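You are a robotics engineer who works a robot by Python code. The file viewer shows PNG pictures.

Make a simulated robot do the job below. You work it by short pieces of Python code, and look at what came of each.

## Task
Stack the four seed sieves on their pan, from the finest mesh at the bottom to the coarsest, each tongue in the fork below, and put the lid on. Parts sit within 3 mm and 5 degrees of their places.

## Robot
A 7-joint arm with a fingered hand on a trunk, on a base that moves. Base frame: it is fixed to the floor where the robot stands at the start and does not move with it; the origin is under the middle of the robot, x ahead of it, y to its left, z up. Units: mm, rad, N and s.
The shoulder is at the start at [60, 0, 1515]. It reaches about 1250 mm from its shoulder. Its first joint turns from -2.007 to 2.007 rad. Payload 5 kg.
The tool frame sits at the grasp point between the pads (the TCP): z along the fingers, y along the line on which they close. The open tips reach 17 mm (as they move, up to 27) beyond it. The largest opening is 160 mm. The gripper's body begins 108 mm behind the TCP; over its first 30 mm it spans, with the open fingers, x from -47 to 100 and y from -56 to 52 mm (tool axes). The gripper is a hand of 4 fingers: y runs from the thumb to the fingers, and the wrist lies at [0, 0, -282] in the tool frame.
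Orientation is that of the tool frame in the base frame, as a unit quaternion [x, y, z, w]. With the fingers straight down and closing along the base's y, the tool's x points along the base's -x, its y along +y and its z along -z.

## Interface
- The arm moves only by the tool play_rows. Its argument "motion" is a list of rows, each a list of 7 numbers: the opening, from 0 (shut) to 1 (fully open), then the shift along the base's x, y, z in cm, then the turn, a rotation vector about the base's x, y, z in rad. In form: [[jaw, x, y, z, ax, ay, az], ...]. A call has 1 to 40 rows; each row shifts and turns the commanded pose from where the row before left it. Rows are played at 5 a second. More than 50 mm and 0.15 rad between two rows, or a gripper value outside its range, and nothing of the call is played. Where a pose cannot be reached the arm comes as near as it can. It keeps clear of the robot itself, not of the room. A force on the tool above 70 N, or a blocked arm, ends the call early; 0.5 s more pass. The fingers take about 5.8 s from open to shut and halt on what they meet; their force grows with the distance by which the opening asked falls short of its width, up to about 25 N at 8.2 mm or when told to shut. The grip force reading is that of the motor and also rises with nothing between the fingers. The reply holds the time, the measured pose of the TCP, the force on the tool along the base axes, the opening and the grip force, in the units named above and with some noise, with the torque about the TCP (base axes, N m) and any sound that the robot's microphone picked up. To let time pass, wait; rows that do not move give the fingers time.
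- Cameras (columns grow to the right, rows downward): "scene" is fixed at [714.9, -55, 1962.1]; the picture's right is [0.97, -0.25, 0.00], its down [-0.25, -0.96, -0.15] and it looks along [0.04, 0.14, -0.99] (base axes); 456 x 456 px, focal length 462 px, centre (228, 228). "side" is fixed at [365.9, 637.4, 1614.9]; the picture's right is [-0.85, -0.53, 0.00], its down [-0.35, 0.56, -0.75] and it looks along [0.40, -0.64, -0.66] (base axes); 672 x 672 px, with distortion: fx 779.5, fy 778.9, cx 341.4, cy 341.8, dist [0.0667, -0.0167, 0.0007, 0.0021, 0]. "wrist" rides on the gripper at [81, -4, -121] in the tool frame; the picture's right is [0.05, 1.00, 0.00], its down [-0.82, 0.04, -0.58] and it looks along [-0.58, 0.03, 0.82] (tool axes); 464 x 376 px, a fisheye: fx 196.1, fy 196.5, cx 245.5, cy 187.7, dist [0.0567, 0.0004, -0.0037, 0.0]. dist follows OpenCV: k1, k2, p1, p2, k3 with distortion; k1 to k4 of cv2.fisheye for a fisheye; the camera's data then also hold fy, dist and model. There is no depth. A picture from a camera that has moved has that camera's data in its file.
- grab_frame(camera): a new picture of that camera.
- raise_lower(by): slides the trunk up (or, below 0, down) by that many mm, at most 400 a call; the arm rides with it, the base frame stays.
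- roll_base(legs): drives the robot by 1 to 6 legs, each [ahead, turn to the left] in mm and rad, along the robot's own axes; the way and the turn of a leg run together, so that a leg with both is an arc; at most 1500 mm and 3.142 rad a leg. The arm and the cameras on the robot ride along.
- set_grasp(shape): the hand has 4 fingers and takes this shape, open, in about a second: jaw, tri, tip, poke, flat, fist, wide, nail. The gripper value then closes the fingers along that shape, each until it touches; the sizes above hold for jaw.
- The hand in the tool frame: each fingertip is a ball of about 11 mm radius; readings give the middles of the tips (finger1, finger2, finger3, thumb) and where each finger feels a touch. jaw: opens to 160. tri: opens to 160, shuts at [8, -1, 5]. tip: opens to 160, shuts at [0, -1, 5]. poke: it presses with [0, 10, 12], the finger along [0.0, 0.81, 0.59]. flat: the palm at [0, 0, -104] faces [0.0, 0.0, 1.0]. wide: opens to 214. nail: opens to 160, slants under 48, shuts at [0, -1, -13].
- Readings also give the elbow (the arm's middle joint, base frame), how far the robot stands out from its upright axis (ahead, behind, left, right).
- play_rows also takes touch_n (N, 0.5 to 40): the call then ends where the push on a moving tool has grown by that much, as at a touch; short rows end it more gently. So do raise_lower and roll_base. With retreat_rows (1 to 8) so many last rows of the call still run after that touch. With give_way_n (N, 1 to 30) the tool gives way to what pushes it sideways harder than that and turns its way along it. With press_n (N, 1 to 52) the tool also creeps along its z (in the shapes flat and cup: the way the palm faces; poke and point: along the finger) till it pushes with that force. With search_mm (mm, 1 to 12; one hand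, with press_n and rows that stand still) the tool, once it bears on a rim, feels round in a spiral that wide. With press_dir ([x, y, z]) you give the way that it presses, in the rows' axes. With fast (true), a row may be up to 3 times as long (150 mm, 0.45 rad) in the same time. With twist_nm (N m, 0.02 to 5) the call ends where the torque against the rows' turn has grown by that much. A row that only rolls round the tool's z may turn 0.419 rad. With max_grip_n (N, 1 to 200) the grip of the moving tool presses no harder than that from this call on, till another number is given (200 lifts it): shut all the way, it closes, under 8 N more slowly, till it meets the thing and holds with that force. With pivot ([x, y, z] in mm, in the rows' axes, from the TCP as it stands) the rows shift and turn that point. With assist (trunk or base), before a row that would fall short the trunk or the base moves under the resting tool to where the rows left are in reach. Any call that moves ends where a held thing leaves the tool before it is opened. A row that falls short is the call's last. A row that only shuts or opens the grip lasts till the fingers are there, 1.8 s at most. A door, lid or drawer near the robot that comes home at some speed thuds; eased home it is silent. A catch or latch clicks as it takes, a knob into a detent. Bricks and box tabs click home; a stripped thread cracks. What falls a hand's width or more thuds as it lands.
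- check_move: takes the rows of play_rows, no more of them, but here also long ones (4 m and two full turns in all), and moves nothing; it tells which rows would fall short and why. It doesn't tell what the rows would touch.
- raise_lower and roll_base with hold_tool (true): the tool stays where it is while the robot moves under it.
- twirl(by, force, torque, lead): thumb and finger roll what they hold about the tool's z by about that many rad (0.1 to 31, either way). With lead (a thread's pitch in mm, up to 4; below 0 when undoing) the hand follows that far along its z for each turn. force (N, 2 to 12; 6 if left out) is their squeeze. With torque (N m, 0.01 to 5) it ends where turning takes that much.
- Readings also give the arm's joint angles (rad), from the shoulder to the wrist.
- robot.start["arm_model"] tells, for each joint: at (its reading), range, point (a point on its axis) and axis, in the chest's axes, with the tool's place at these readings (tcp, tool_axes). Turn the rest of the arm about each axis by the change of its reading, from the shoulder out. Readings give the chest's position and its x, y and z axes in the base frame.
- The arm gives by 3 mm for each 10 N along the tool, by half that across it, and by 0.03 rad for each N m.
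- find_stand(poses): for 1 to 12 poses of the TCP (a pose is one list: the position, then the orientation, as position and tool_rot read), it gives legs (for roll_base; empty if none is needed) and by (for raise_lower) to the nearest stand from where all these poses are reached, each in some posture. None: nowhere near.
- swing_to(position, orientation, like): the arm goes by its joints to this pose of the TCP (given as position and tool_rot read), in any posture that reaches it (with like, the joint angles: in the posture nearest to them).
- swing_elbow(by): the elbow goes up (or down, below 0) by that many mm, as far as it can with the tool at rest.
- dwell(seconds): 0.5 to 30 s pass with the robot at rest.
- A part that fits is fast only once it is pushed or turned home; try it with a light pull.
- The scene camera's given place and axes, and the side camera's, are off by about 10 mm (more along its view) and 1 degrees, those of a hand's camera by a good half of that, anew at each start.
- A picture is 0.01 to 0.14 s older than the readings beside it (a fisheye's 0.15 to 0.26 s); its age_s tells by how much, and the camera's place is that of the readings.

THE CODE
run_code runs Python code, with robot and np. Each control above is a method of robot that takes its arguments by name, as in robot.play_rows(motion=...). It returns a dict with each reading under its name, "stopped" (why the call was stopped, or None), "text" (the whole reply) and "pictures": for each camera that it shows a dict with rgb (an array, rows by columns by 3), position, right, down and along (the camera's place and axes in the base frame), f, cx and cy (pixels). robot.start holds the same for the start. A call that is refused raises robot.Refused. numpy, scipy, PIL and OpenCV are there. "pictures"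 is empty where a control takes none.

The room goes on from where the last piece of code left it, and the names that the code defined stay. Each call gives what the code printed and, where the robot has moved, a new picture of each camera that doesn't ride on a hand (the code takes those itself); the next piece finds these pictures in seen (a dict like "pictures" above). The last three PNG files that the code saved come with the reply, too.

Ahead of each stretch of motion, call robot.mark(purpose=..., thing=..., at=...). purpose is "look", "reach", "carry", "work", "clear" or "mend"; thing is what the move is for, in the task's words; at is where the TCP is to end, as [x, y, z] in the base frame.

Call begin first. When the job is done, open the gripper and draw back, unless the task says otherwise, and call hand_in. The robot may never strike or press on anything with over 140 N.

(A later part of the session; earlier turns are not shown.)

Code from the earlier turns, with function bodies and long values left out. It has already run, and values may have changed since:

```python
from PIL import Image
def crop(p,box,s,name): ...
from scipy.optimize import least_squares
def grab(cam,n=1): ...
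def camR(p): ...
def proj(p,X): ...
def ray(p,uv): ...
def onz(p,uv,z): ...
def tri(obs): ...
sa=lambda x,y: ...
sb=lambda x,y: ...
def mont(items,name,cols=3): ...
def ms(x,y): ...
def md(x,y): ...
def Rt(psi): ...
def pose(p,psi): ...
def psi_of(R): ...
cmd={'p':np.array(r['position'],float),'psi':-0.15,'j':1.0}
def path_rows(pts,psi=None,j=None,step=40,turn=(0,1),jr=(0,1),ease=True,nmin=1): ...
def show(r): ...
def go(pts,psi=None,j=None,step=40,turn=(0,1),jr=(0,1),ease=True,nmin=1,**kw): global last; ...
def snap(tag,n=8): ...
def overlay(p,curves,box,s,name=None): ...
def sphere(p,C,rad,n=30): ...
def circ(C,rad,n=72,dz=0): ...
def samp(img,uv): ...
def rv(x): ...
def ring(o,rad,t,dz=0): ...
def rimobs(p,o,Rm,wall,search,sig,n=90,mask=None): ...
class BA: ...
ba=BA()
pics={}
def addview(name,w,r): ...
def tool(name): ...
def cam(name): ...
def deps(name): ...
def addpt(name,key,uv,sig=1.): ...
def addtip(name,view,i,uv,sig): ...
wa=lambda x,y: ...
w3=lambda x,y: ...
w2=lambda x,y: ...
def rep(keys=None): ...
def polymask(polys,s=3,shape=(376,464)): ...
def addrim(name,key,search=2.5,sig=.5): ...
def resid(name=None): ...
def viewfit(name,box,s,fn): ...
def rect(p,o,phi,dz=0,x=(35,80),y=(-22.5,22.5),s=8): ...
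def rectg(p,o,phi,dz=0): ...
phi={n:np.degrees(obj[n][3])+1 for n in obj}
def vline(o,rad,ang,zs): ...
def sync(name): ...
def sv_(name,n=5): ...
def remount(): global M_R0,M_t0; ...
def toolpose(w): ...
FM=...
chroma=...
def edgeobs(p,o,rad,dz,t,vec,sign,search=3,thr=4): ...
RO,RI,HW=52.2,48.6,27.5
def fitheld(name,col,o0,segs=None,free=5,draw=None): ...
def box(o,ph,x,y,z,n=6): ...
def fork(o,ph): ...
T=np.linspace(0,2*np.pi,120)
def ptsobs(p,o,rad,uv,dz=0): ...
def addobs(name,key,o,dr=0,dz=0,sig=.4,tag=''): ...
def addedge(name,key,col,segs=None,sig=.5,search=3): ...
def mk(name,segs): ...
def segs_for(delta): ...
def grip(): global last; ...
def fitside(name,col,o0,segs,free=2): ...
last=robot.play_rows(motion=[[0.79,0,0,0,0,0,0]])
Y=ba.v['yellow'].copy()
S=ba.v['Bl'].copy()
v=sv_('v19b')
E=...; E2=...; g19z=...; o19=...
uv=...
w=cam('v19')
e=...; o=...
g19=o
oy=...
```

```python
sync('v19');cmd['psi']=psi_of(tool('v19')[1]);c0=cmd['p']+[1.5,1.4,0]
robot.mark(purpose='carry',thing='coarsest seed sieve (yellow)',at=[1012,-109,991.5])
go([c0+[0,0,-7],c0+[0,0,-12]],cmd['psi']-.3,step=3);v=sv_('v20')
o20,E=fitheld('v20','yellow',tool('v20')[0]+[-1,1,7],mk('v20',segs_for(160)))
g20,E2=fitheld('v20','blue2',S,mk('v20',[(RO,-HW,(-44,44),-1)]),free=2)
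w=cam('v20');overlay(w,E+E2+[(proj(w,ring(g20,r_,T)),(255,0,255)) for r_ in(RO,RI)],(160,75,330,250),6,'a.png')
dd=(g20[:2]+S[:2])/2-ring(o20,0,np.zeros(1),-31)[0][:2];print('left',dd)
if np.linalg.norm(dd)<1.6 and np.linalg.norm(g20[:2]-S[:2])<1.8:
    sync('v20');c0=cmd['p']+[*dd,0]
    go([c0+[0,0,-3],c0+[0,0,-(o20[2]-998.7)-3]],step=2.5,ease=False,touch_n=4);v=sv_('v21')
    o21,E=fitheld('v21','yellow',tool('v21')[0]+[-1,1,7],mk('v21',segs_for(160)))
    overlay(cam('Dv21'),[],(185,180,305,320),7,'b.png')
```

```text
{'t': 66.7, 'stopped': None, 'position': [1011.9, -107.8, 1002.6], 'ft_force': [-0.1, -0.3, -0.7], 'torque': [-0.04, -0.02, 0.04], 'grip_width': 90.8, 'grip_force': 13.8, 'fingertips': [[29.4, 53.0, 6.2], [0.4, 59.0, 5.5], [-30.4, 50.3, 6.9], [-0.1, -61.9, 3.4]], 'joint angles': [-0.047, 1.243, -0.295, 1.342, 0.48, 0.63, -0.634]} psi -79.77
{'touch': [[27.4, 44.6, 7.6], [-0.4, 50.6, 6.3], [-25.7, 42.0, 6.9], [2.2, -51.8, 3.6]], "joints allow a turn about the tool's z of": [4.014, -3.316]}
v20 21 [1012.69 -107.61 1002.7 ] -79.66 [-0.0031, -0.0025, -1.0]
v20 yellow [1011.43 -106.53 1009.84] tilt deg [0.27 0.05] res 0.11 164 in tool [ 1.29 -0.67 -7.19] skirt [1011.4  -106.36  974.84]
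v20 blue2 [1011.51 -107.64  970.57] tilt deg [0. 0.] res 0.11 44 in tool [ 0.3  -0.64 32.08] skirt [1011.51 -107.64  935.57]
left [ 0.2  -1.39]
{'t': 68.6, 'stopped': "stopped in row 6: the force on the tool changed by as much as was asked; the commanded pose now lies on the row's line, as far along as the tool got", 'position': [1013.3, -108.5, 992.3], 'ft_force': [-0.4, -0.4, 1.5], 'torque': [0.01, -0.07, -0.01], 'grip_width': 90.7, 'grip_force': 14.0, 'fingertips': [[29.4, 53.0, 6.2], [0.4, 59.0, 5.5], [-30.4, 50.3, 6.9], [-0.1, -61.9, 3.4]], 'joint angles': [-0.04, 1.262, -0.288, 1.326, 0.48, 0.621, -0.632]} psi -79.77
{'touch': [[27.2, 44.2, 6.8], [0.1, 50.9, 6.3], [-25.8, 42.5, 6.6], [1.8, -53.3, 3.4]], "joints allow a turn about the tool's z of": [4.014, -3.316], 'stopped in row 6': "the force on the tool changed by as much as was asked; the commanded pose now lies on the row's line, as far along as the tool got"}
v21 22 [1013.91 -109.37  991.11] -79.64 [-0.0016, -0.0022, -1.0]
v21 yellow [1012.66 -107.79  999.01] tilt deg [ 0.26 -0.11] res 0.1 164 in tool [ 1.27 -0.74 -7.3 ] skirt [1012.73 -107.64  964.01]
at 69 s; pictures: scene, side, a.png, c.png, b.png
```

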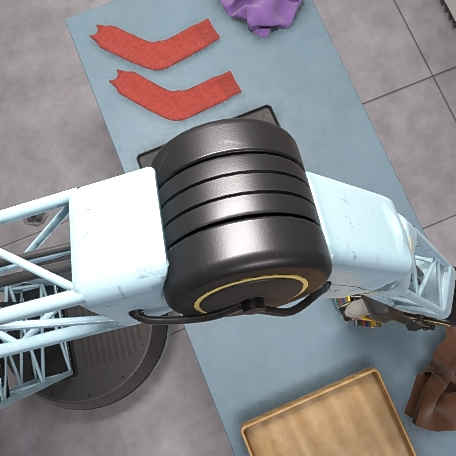

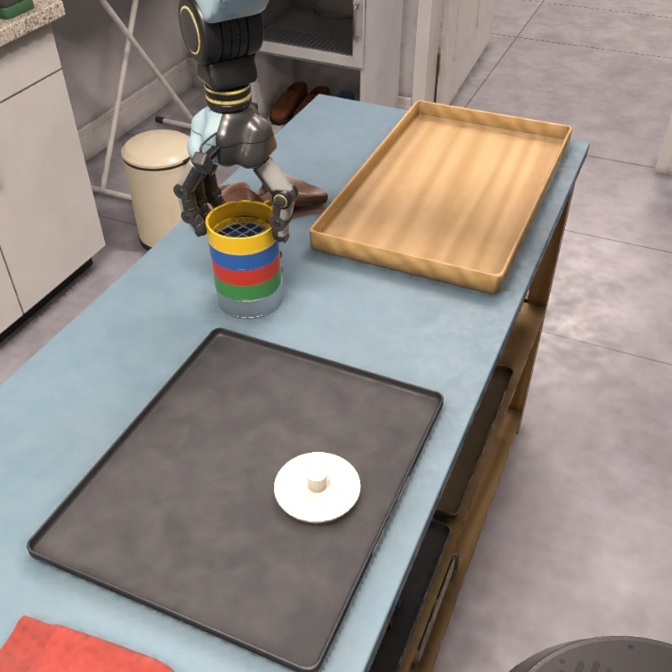

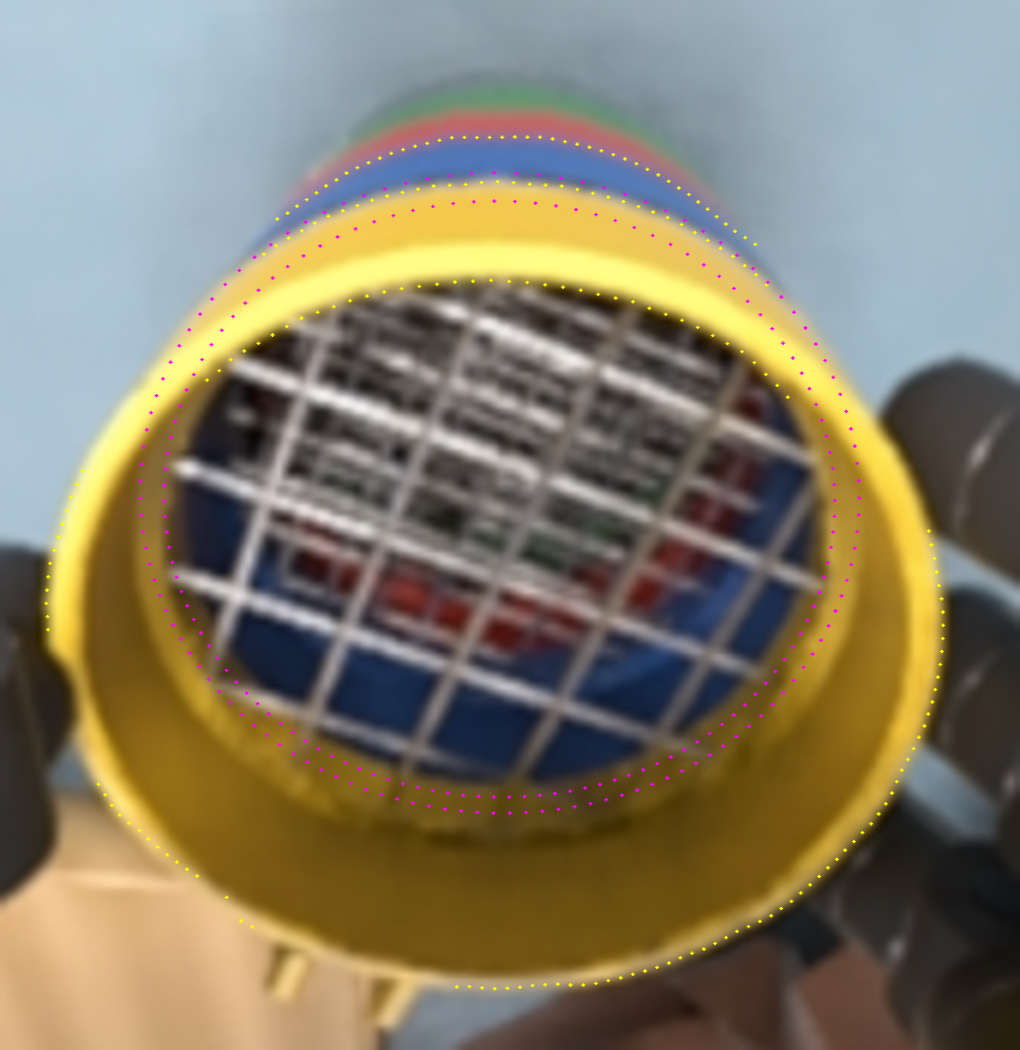

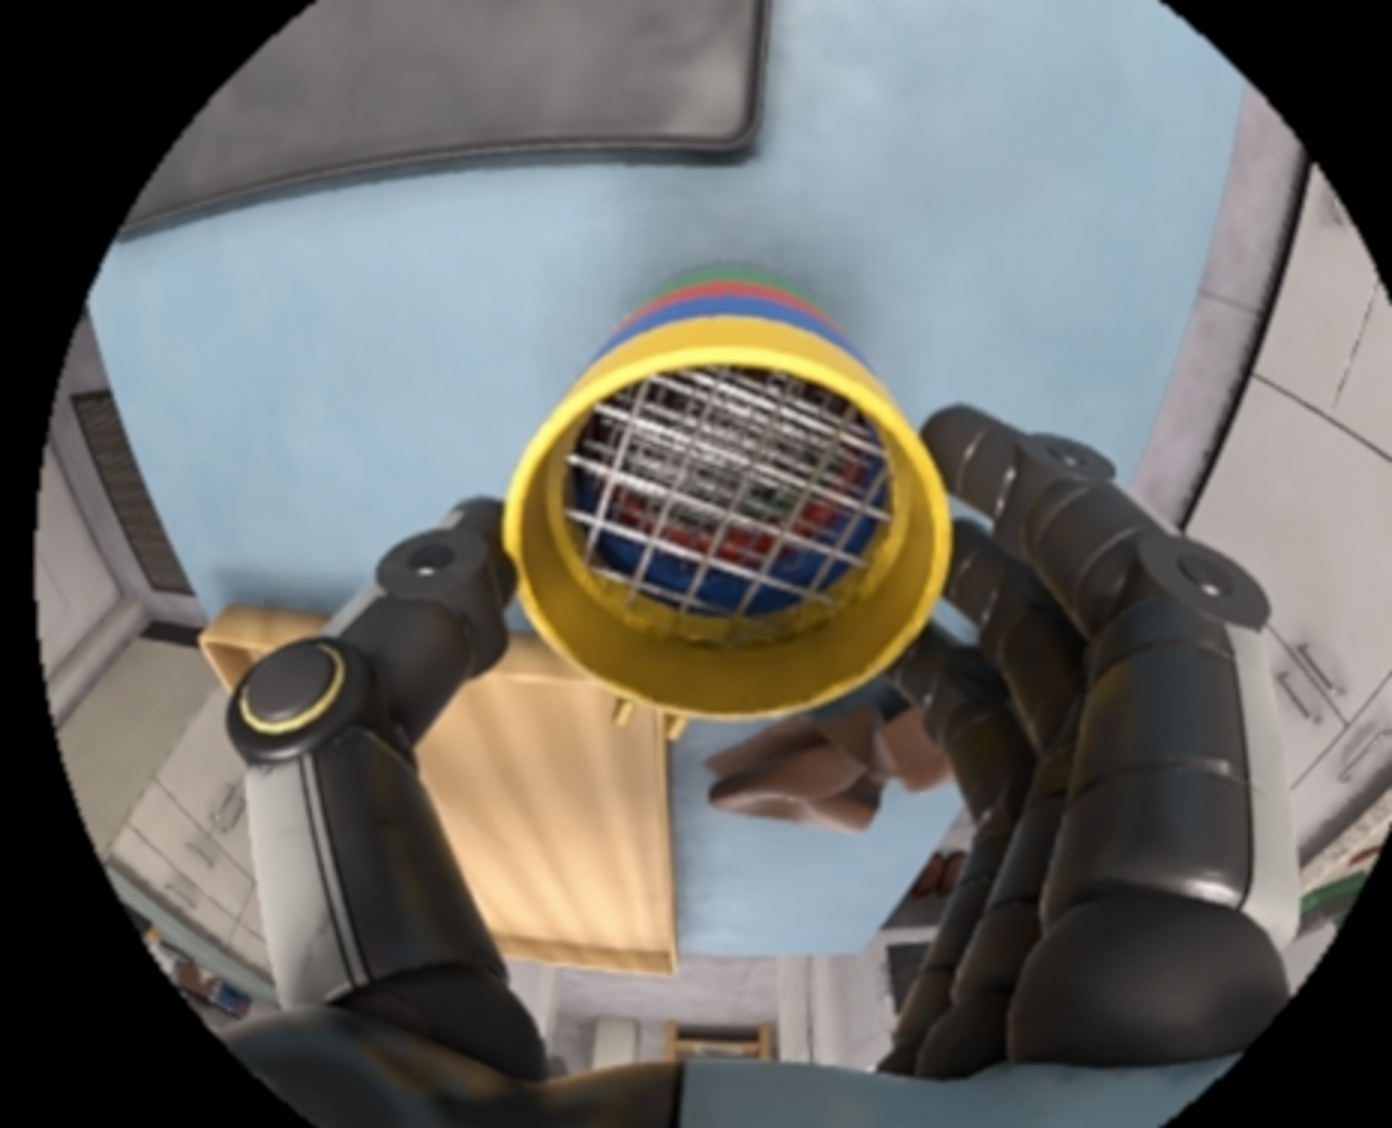

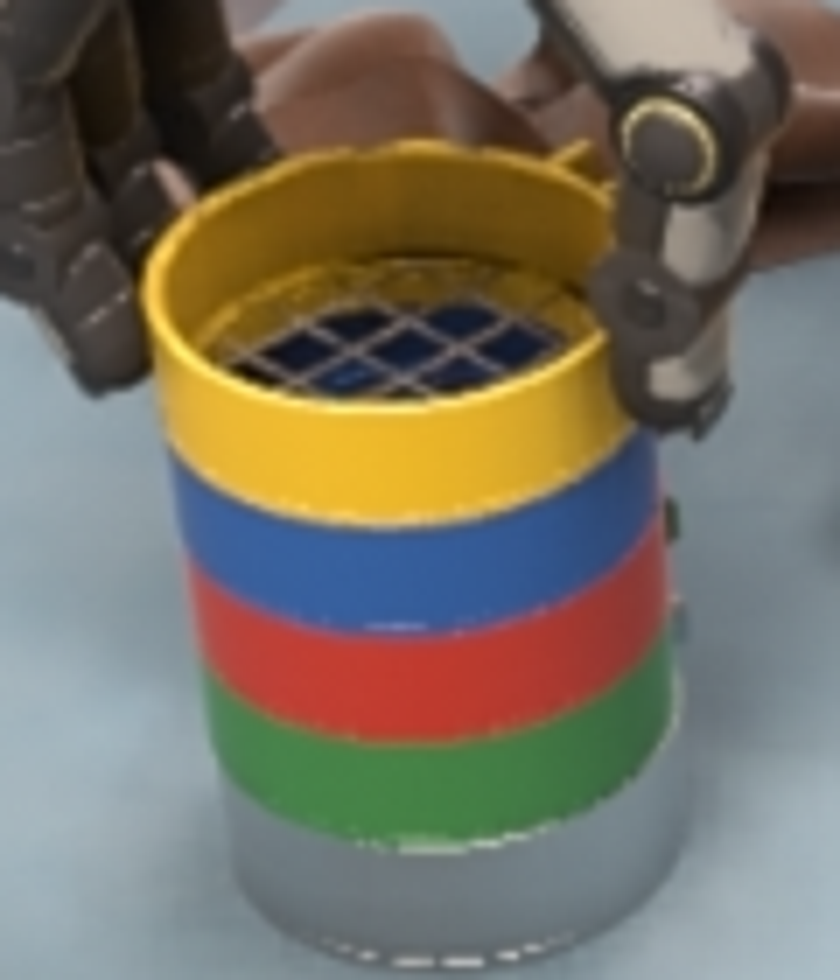

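```python
L=ba.v['lid'].copy();L[2]=865;x=np.r_[L,52.5]
tt=np.linspace(0,2*np.pi,90,endpoint=False)
vs=['v17','v18','v6','v7','v0','v12','v13','D0','S0']
for s_ in(5,3,2):
    EE=[]
    for n in vs:
        p=cam(n);e=edgeobs(p,x[:3],x[3],0,tt,chroma['lum'],-1,s_,thr=20)
        if p['kind']=='w':
            ok=(e[:,2]>4)&(np.hypot(e[:,1]-245.5,e[:,2]-187.7)<225);e=e[ok];e=e[FM[e[:,2].astype(int),e[:,1].astype(int)]==0]
        EE.append((p,e))
    sol=least_squares(lambda x:np.concatenate([((proj(p,ring(x[:3],x[3],e[:,0]))-e[:,1:3])*e[:,3:]).sum(1) for p,e in EE]),x,loss='cauchy',f_scale=.5);x=sol.x
print(x,np.median(abs(sol.fun)),[len(e) for p,e in EE]);L=x[:3].copy();RL=x[3]
ims=[]
for n,b in(('v17',(90,0,220,110)),('v18',(60,0,190,110)),('D0',(252,430,382,540))):
    p=cam(n);ims.append(overlay(p,[(proj(p,circ(L,RL)),(255,0,255)),(proj(p,circ(L,11,24)),(255,0,0)),(proj(p,circ(L,11,24,22)),(0,0,255))],b,4.5))
Image.fromarray(np.hstack(ims)).save('a.png')
```

```text
[708.16 153.85 865.8   52.32] 0.20094610149035574 [65, 50, 68, 46, 42, 28, 18, 90, 90]
at 69 s; pictures: a.png
```

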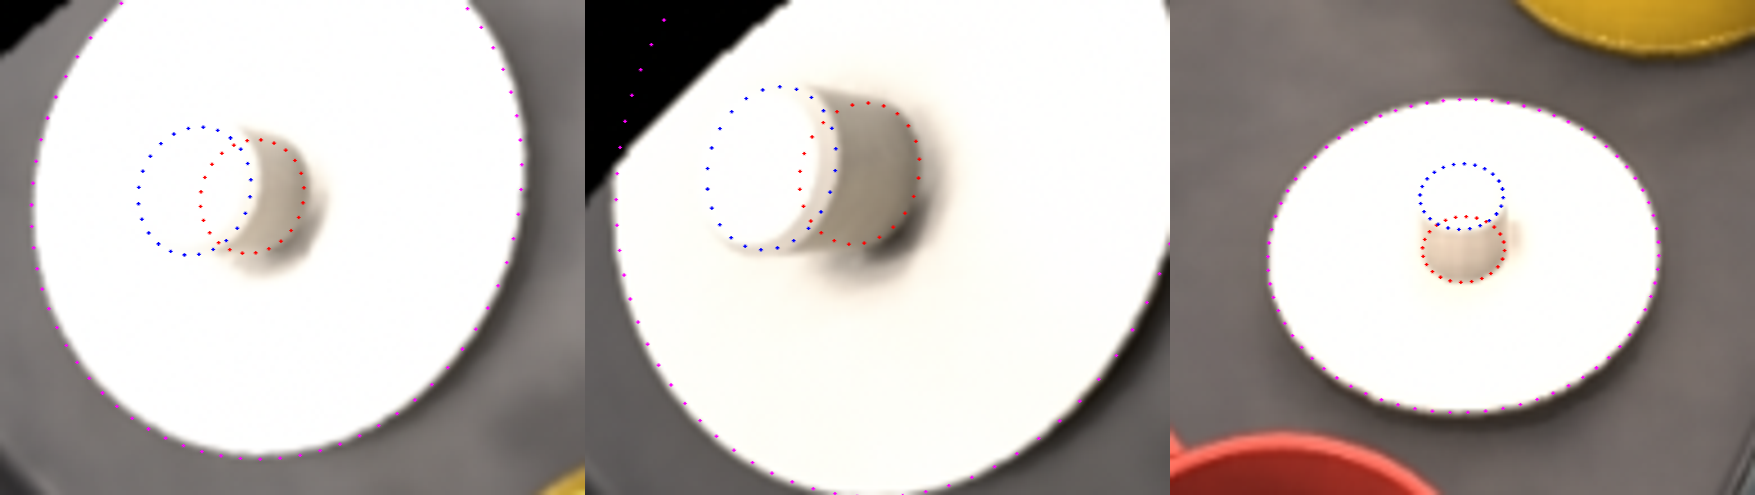

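```python
robot.mark(purpose='clear',thing='coarsest seed sieve (yellow)',at=[1013,-109,992])
last=robot.play_rows(motion=[[0.77,0,0,0,0,0,0]]);cmd['j']=0.77;show(last);v=sv_('v22')
o22,E=fitheld('v22','yellow',o21,mk('v22',segs_for(160)))
sync('v22');cmd['psi']=psi_of(tool('v22')[1])
robot.mark(purpose='reach',thing='lid',at=[L[0],L[1],912])
go([cmd['p']+[0,0,58],[880,5,1040],[L[0],L[1],960],[L[0],L[1],912]],j=0.28,jr=(.13,.97),step=34);v=sv_('v23')
remount()
ba.add('Ye',o22[:3])
for i in range(2):
    addedge('v22','Ye','yellow',segs_for(160));addrim('Sv23','Ye',1.5);addrim('Dv23','Ye',1.5);ba.solve(its=3)
rep(['Ye','mount']);resid('Ye')
Image.fromarray(np.hstack([rectg(cam(n),ba.v['Ye'],phi['Bl']) for n in('v22','Sv23','Dv23')])).save('b.png')
p=cam('v23');overlay(p,[(proj(p,circ(L,RL)),(255,0,255)),(proj(p,circ(L,11,24)),(255,0,0)),(proj(p,circ(L,11,24,22)),(0,0,255))],(140,70,350,250),6,'c.png');print(tool('v23')[0])
```

```text
{'t': 70.3, 'stopped': None, 'position': [1013.1, -108.5, 991.9], 'ft_force': [0.8, -1.1, -1.6], 'torque': [0.02, -0.02, 0.01], 'grip_width': 124.4, 'grip_force': 0.1, 'fingertips': [[30.0, 71.4, 7.0], [0.2, 72.9, 7.5], [-30.1, 72.2, 7.3], [0.4, -73.8, 4.5]], 'joint angles': [-0.04, 1.264, -0.29, 1.326, 0.478, 0.623, -0.632]} psi -79.77
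{'mean force': [0.1, 0.1, 0.56], "joints allow a turn about the tool's z of": [4.014, -3.316]}
v22 23 [1013.82 -109.31  990.81] -79.64 [-0.0032, -0.0025, -1.0]
v22 yellow [1012.54 -107.85  998.96] tilt deg [ 0.09 -0.03] res 0.11 163 in tool [ 1.18 -0.75 -7.61] skirt [1012.56 -107.79  963.96]
{'t': 74.5, 'stopped': None, 'position': [707.7, 153.4, 914.4], 'ft_force': [1.1, -0.6, 0.9], 'torque': [0.01, 0.06, 0.0], 'grip_width': 44.1, 'grip_force': 0.1, 'fingertips': [[29.9, 33.6, 6.6], [0.0, 32.9, 5.4], [-30.8, 32.9, 6.1], [0.6, -34.5, 3.7]], 'joint angles': [-0.258, 1.194, 0.068, 2.03, 0.684, -0.103, -0.579]} psi -79.77
{"joints allow a turn about the tool's z of": [4.712, -4.887]}
v23 24 [709.18 153.43 914.26] -79.69 [-0.0004, -0.0038, -1.0]
Ye [1012.3155, -107.3454, 999.1785] [0.264, 0.252, 0.601]
mount [0.0049, -0.0032, 0.0103, 0.5986, 3.0225, 4.8186] [0.001, 0.001, 0.001, 0.207, 0.224, 0.559]
('rim', 'v22', 'Ye', 'e0') 7 0.14
('rim', 'v22', 'Ye', 'e1') 9 0.93
('rim', 'v22', 'Ye', 'e2') 31 0.33
('rim', 'v22', 'Ye', 'e3') 20 0.24
('rim', 'v22', 'Ye', 'e4') 18 0.14
('rim', 'Sv23', 'Ye') 87 0.19
('rim', 'Dv23', 'Ye') 57 0.19
[708.34 153.46 914.38]
at 74 s; pictures: scene, side, b.png, c.png
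```

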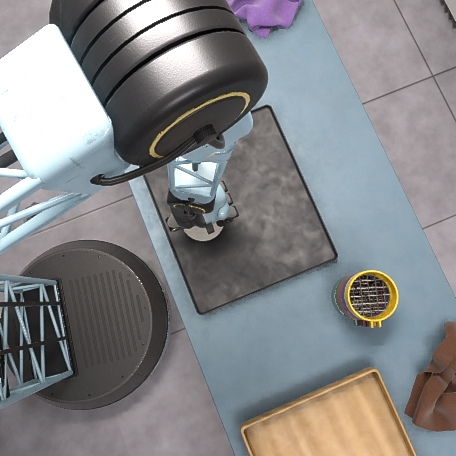

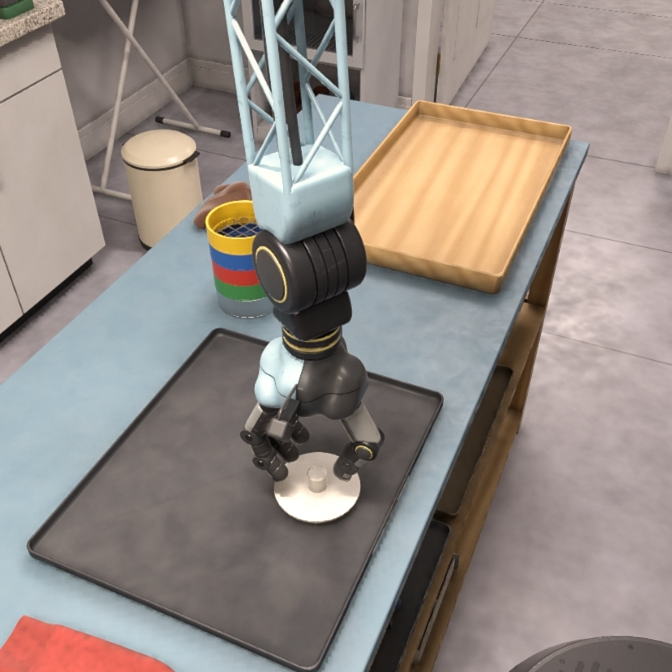

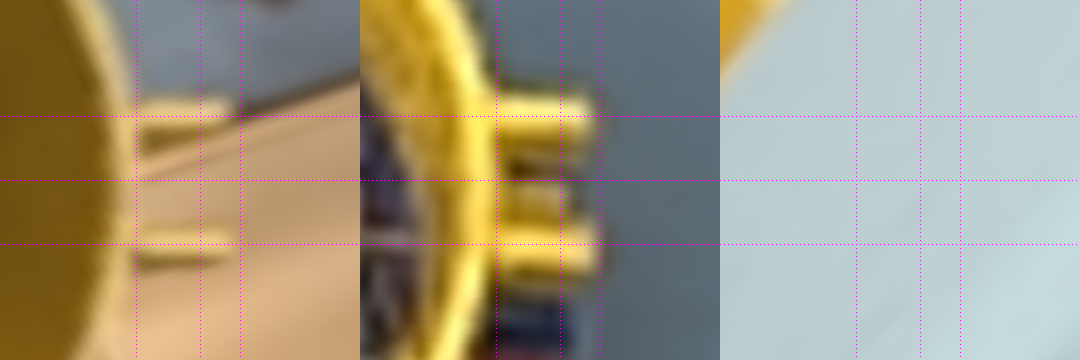

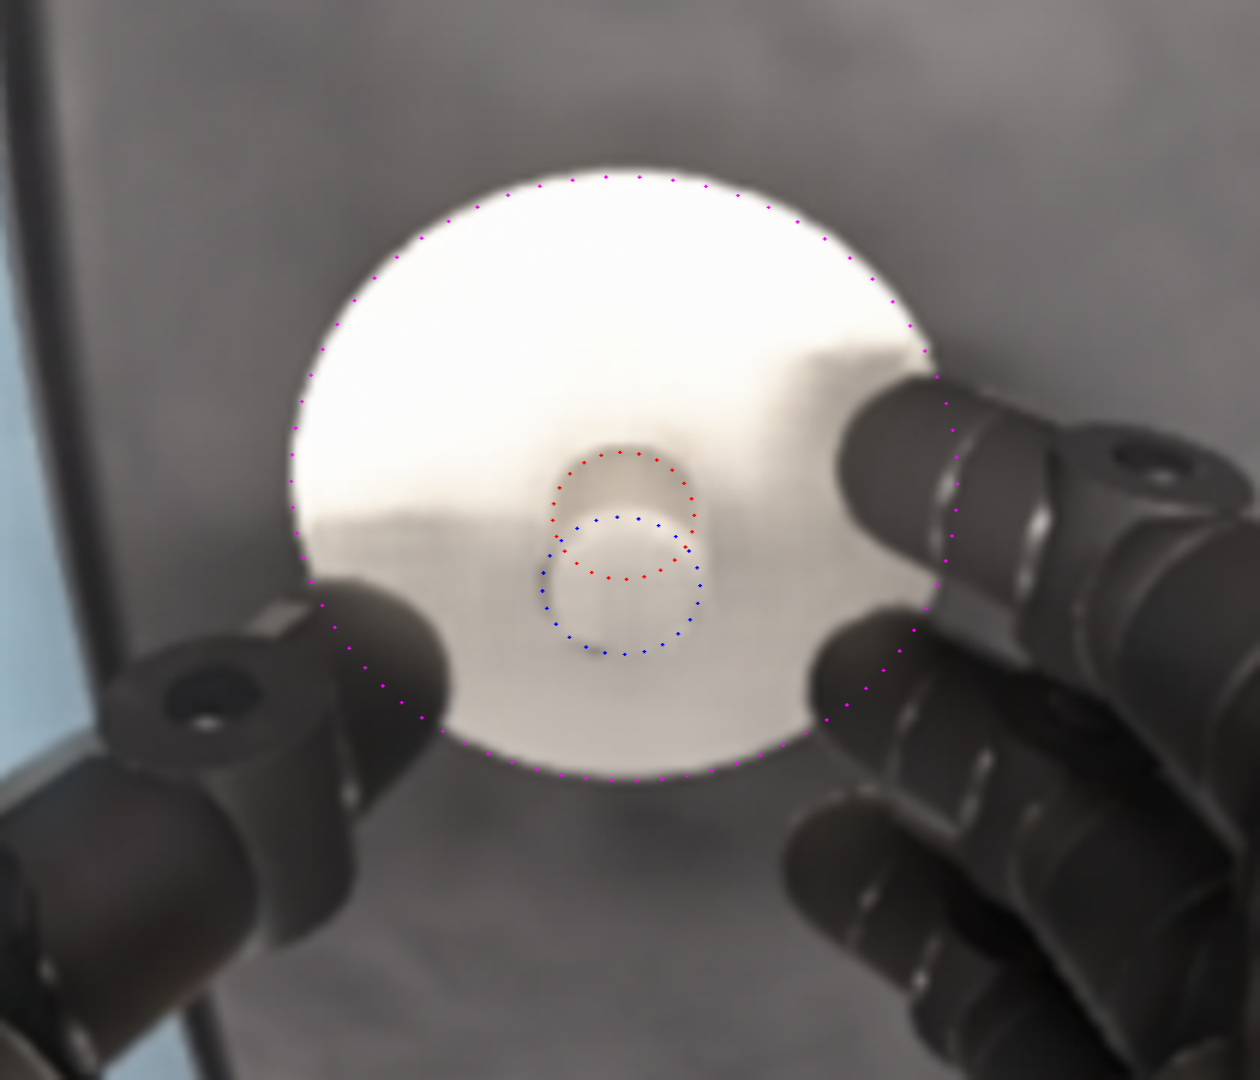

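```python
sync('v23');cmd['p'][2]=913.5
robot.mark(purpose='reach',thing='lid',at=[708.8,154.2,885.5])
go([[708.8,154.2,885.5]],j=0.22,step=5,ease=False,touch_n=3)
last=robot.play_rows(motion=[[0.05,0,0,0,0,0,0]],max_grip_n=12);cmd['j']=0.05;show(last);v=sv_('v24')
LS=[(RL,0,(-40,75),-1),(RL,0,(135,185),-1)]
l24,E=fitheld('v24','lum',L,mk('v24',LS))
p=cam('v24');overlay(p,E+[(proj(p,circ(L,RL)),(255,0,255)),(proj(p,circ(L,11,24)),(255,0,0)),(proj(p,circ(L,11,24,22)),(0,0,255))],(140,70,350,250),6,'c.png');
```

```text
{'t': 76.2, 'stopped': None, 'position': [707.7, 153.2, 883.6], 'ft_force': [0.3, -0.3, -0.7], 'torque': [0.05, -0.05, -0.02], 'grip_width': 35.8, 'grip_force': 0.0, 'fingertips': [[30.8, 28.5, 5.6], [-0.3, 29.0, 5.8], [-29.5, 28.9, 6.1], [0.1, -29.5, 3.8]], 'joint angles': [-0.246, 1.258, 0.08, 1.984, 0.668, -0.126, -0.574]} psi -79.7
{"joints allow a turn about the tool's z of": [4.712, -4.887]}
{'t': 77.5, 'stopped': None, 'position': [707.7, 153.2, 883.9], 'ft_force': [-1.0, 0.1, 1.1], 'torque': [0.02, -0.05, 0.02], 'grip_width': 20.4, 'grip_force': 12.0, 'fingertips': [[28.9, 15.3, 4.5], [0.3, 22.0, 6.0], [-29.9, 15.1, 5.0], [0.6, -20.4, 3.7]], 'joint angles': [-0.246, 1.257, 0.082, 1.986, 0.668, -0.129, -0.574]} psi -79.7
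{'mean force': [-0.27, 0.02, 0.25], 'touch': [None, [-1.3, 15.4, 7.9], None, [0.1, -11.2, 3.9]], "joints allow a turn about the tool's z of": [4.712, -4.887]}
v24 25 [708.11 154.22 883.55] -79.71 [0.0007, -0.0025, -1.0]
v24 lum [709.72 153.46 866.3 ] tilt deg [-0.66  1.14] res 0.09 77 in tool [-0.53  1.72 17.43] skirt [709.02 153.05 831.31]
at 77 s; pictures: scene, side, c.png
```

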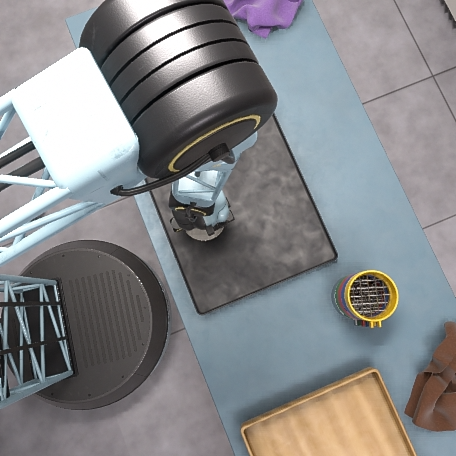

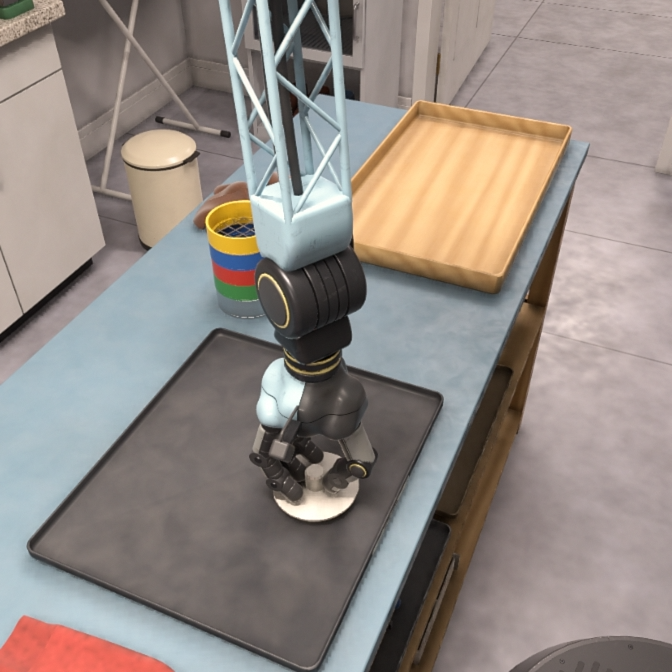

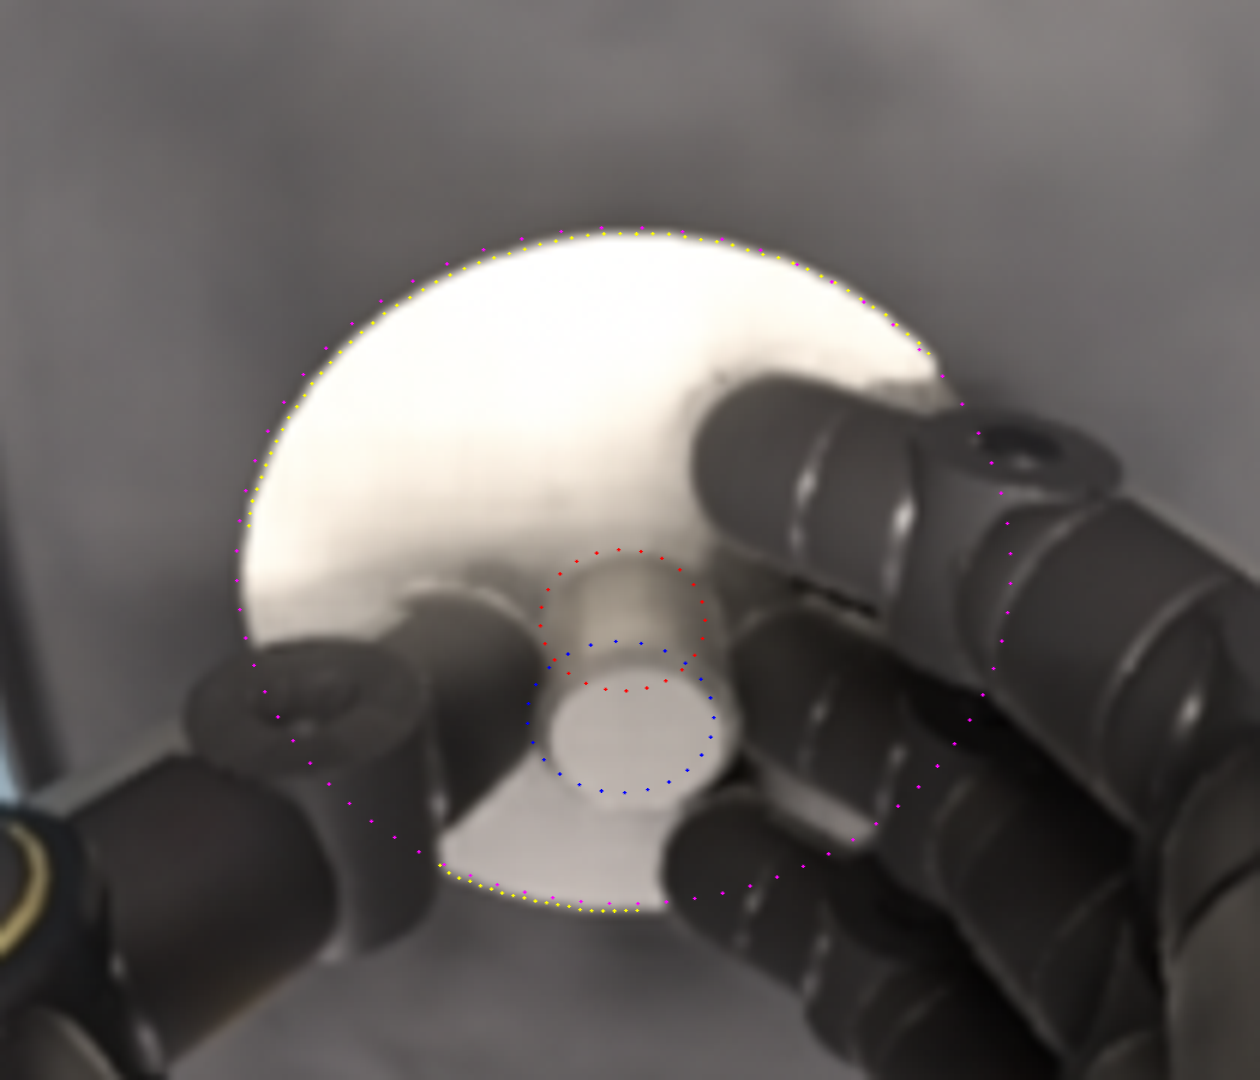

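```python
sync('v24');S=ba.v['Ye'].copy()
robot.mark(purpose='carry',thing='lid',at=[S[0]-1.5,S[1],1020])
go([cmd['p']+[0,0,24]],step=8);v=sv_('v25')
l25,E=fitheld('v25','lum',tool('v25')[0]+[1.7,-.3,-17.4],mk('v25',LS))
d_=l25[:3]-tool('v25')[0]
if not last['stopped'] and abs(d_[2]+17.4)<2 and np.degrees(np.linalg.norm(l25[3:]))<4.5:
    tx,ty=S[:2]-d_[:2]
    go([cmd['p']+[0,0,25],[870,12,1055],[tx,ty,1066],[tx,ty,1040]],step=20);v=sv_('v26')
    l26,E=fitheld('v26','lum',tool('v26')[0]+d_,mk('v26',LS))
    p=cam('v26');overlay(p,E+[(proj(p,ring(S,r_,T)),(255,0,255)) for r_ in(RO,RI)],(140,70,350,250),6,'c.png')
    d=cam('Dv26');overlay(d,[(proj(d,ring(l26,RL,T[::2])),(255,0,0))]+[(proj(d,ring(S,RO,T[::2],z)),(255,0,255)) for z in(0,)],(185,165,305,285),8,'b.png')
```

```text
{'t': 78.6, 'stopped': None, 'position': [708.9, 154.0, 908.2], 'ft_force': [-0.2, -0.6, 0.1], 'torque': [0.06, 0.01, -0.02], 'grip_width': 16.8, 'grip_force': 11.8, 'fingertips': [[29.6, 13.7, 3.8], [0.0, 22.6, 6.8], [-30.4, 12.6, 3.6], [0.6, -20.4, 3.7]], 'joint angles': [-0.255, 1.206, 0.073, 2.023, 0.67, -0.112, -0.569]} psi -79.86
{'touch': [None, [-1.2, 13.8, 6.8], None, [0.2, -11.3, 6.2]], "joints allow a turn about the tool's z of": [4.712, -4.887]}
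v25 26 [709.36 153.87 908.43] -79.82 [0.0008, -0.0009, -1.0]
v25 lum [711.33 153.73 889.74] tilt deg [-0.76  2.36] res 0.09 76 in tool [-0.57  2.11 18.58] skirt [709.89 153.27 854.77]
{'t': 85.2, 'stopped': None, 'position': [1010.7, -107.1, 1040.6], 'ft_force': [0.3, 0.2, -0.8], 'torque': [0.0, -0.02, 0.0], 'grip_width': 14.1, 'grip_force': 12.1, 'fingertips': [[29.8, 10.8, 3.8], [0.0, 22.6, 6.8], [-30.4, 10.6, 3.7], [-0.5, -20.0, 4.4]], 'joint angles': [-0.052, 1.178, -0.3, 1.388, 0.468, 0.646, -0.63]} psi -79.7
{'touch': [None, [-1.3, 14.1, 6.9], None, [0.1, -10.6, 5.9]], "joints allow a turn about the tool's z of": [4.014, -3.316]}
v26 27 [1011.12 -106.44 1039.91] -79.75 [-0.0012, -0.0012, -1.0]
v26 lum [1013.14 -106.88 1021.23] tilt deg [-0.7   2.44] res 0.1 74 in tool [-0.49  2.18 19.02] skirt [1011.65 -107.31  986.27]
at 85 s; pictures: scene, side, c.png, b.png
```

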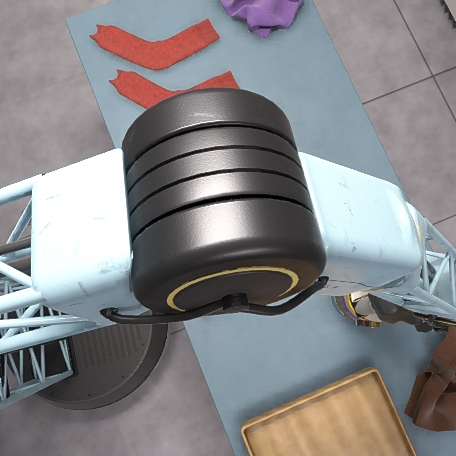

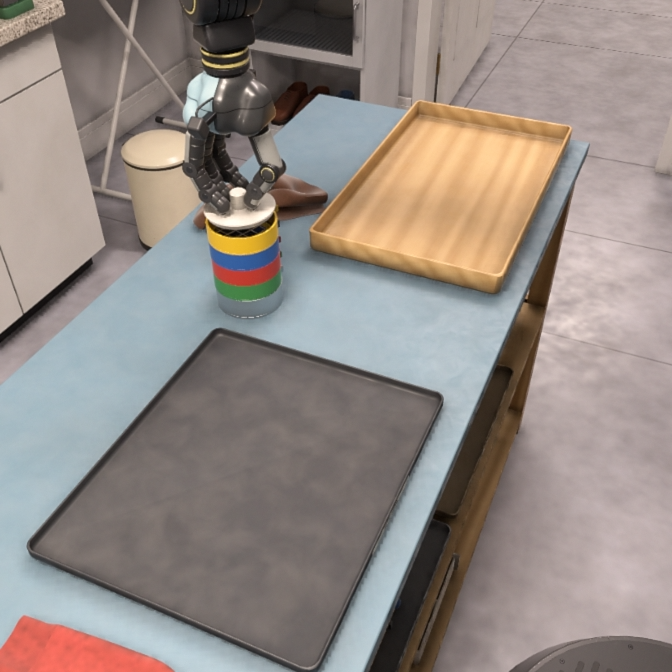

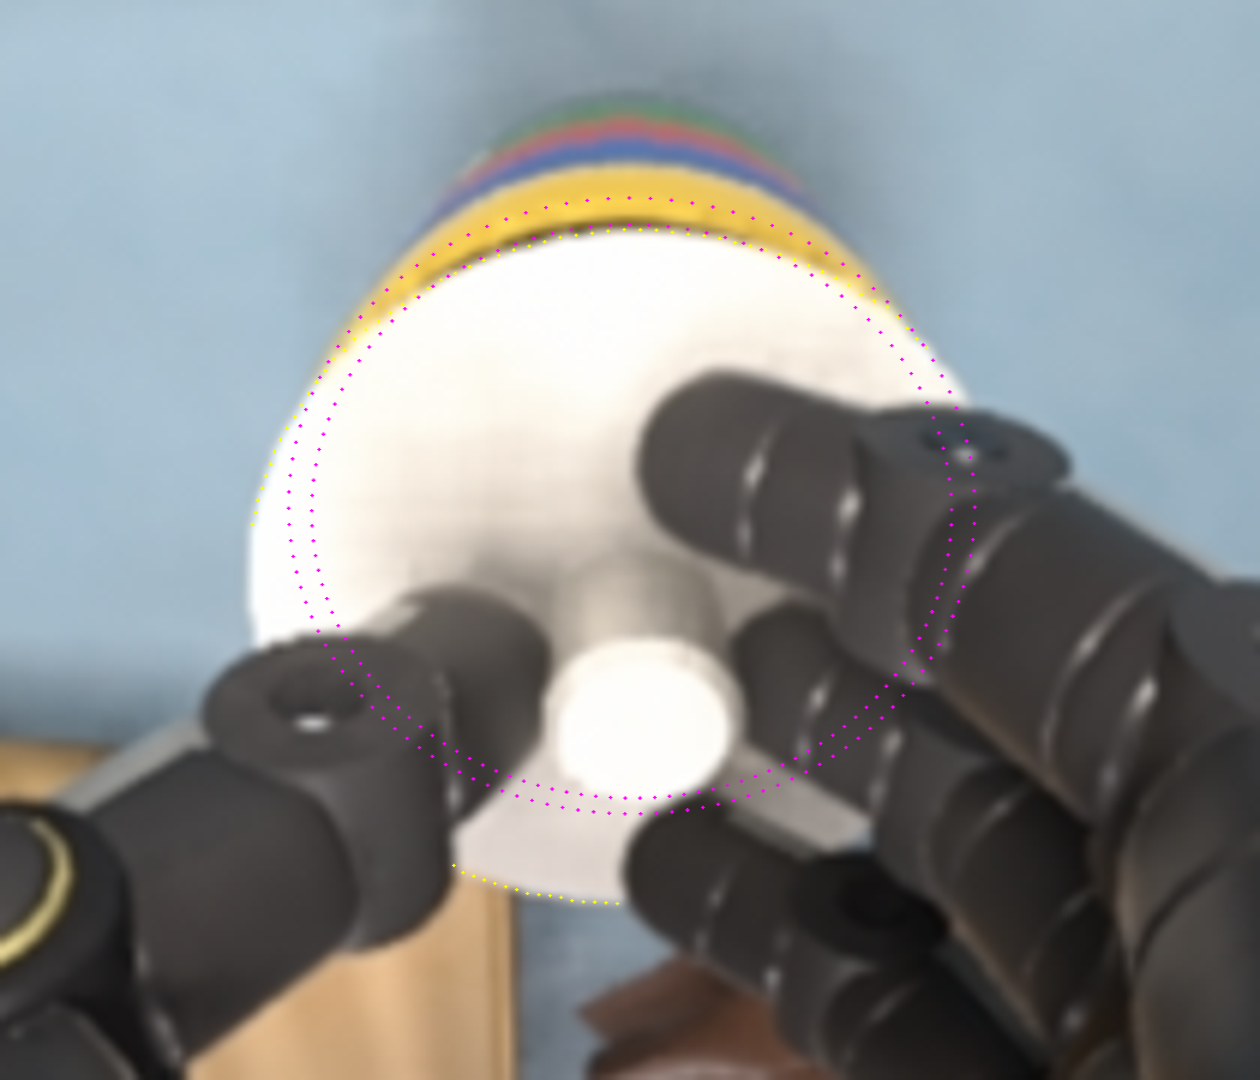

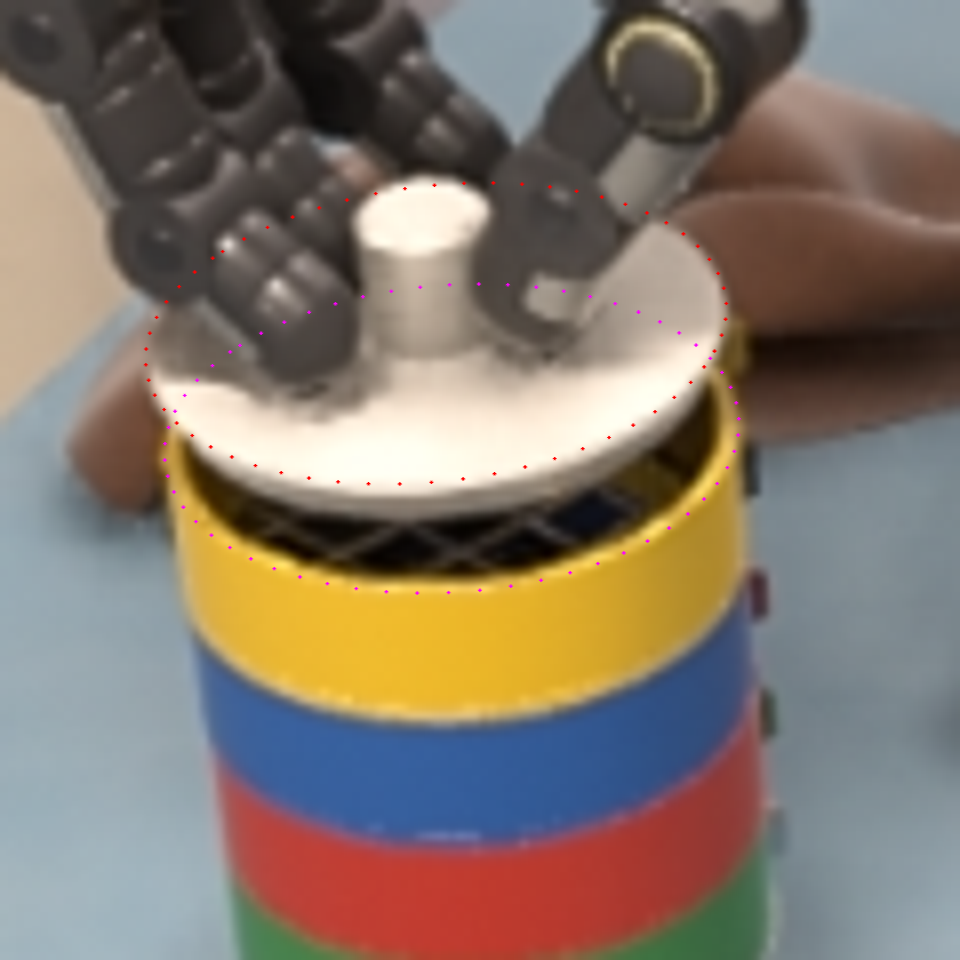

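```python
robot.mark(purpose='carry',thing='lid',at=[1009.5,-107,1020])
rows=[[0.05,-.05,-.003,-.25,0,-0.01,0]]*3+[[0.05,0,0,-.25,0,0,0]]*7
last=robot.play_rows(motion=rows,touch_n=7);show(last);print([l for l in last['text'].split('\n') if 'sound' in l or 'click' in l]);v=sv_('v27')
l27,E=fitheld('v27','lum',tool('v27')[0]+d_,mk('v27',LS))
d=cam('Dv27');overlay(d,[(proj(d,ring(S,RO,T[::2],3)),(255,0,255))],(185,165,305,285),8,'b.png');
```

```text
{'t': 87.9, 'stopped': "stopped in row 10: the force on the tool changed by as much as was asked; the commanded pose now lies on the row's line, as far along as the tool got", 'position': [1010.4, -106.8, 1020.3], 'ft_force': [-0.2, -0.7, 1.8], 'torque': [-0.01, 0.02, 0.02], 'grip_width': 14.2, 'grip_force': 12.4, 'fingertips': [[29.8, 10.8, 3.8], [0.0, 22.6, 6.8], [-30.4, 10.6, 3.7], [-0.5, -20.0, 4.4]], 'joint angles': [-0.037, 1.196, -0.276, 1.4, 0.478, 0.586, -0.649]} psi -79.61
{'touch': [None, [-0.6, 14.1, 6.6], None, [1.8, -11.9, 6.3]], "joints allow a turn about the tool's z of": [4.014, -3.316], 'stopped in row 10': "the force on the tool changed by as much as was asked; the commanded pose now lies on the row's line, as far along as the tool got"}
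[]
v27 28 [1009.49 -106.71 1019.86] -79.71 [0.0261, 0.0014, -0.9997]
v27 lum [1012.43 -106.93 1000.84] tilt deg [-0.79 -0.07] res 0.09 74 in tool [-0.55  1.9  19.3 ] skirt [1012.47 -107.41  965.84]
at 88 s; pictures: scene, side, c.png, b.png
```

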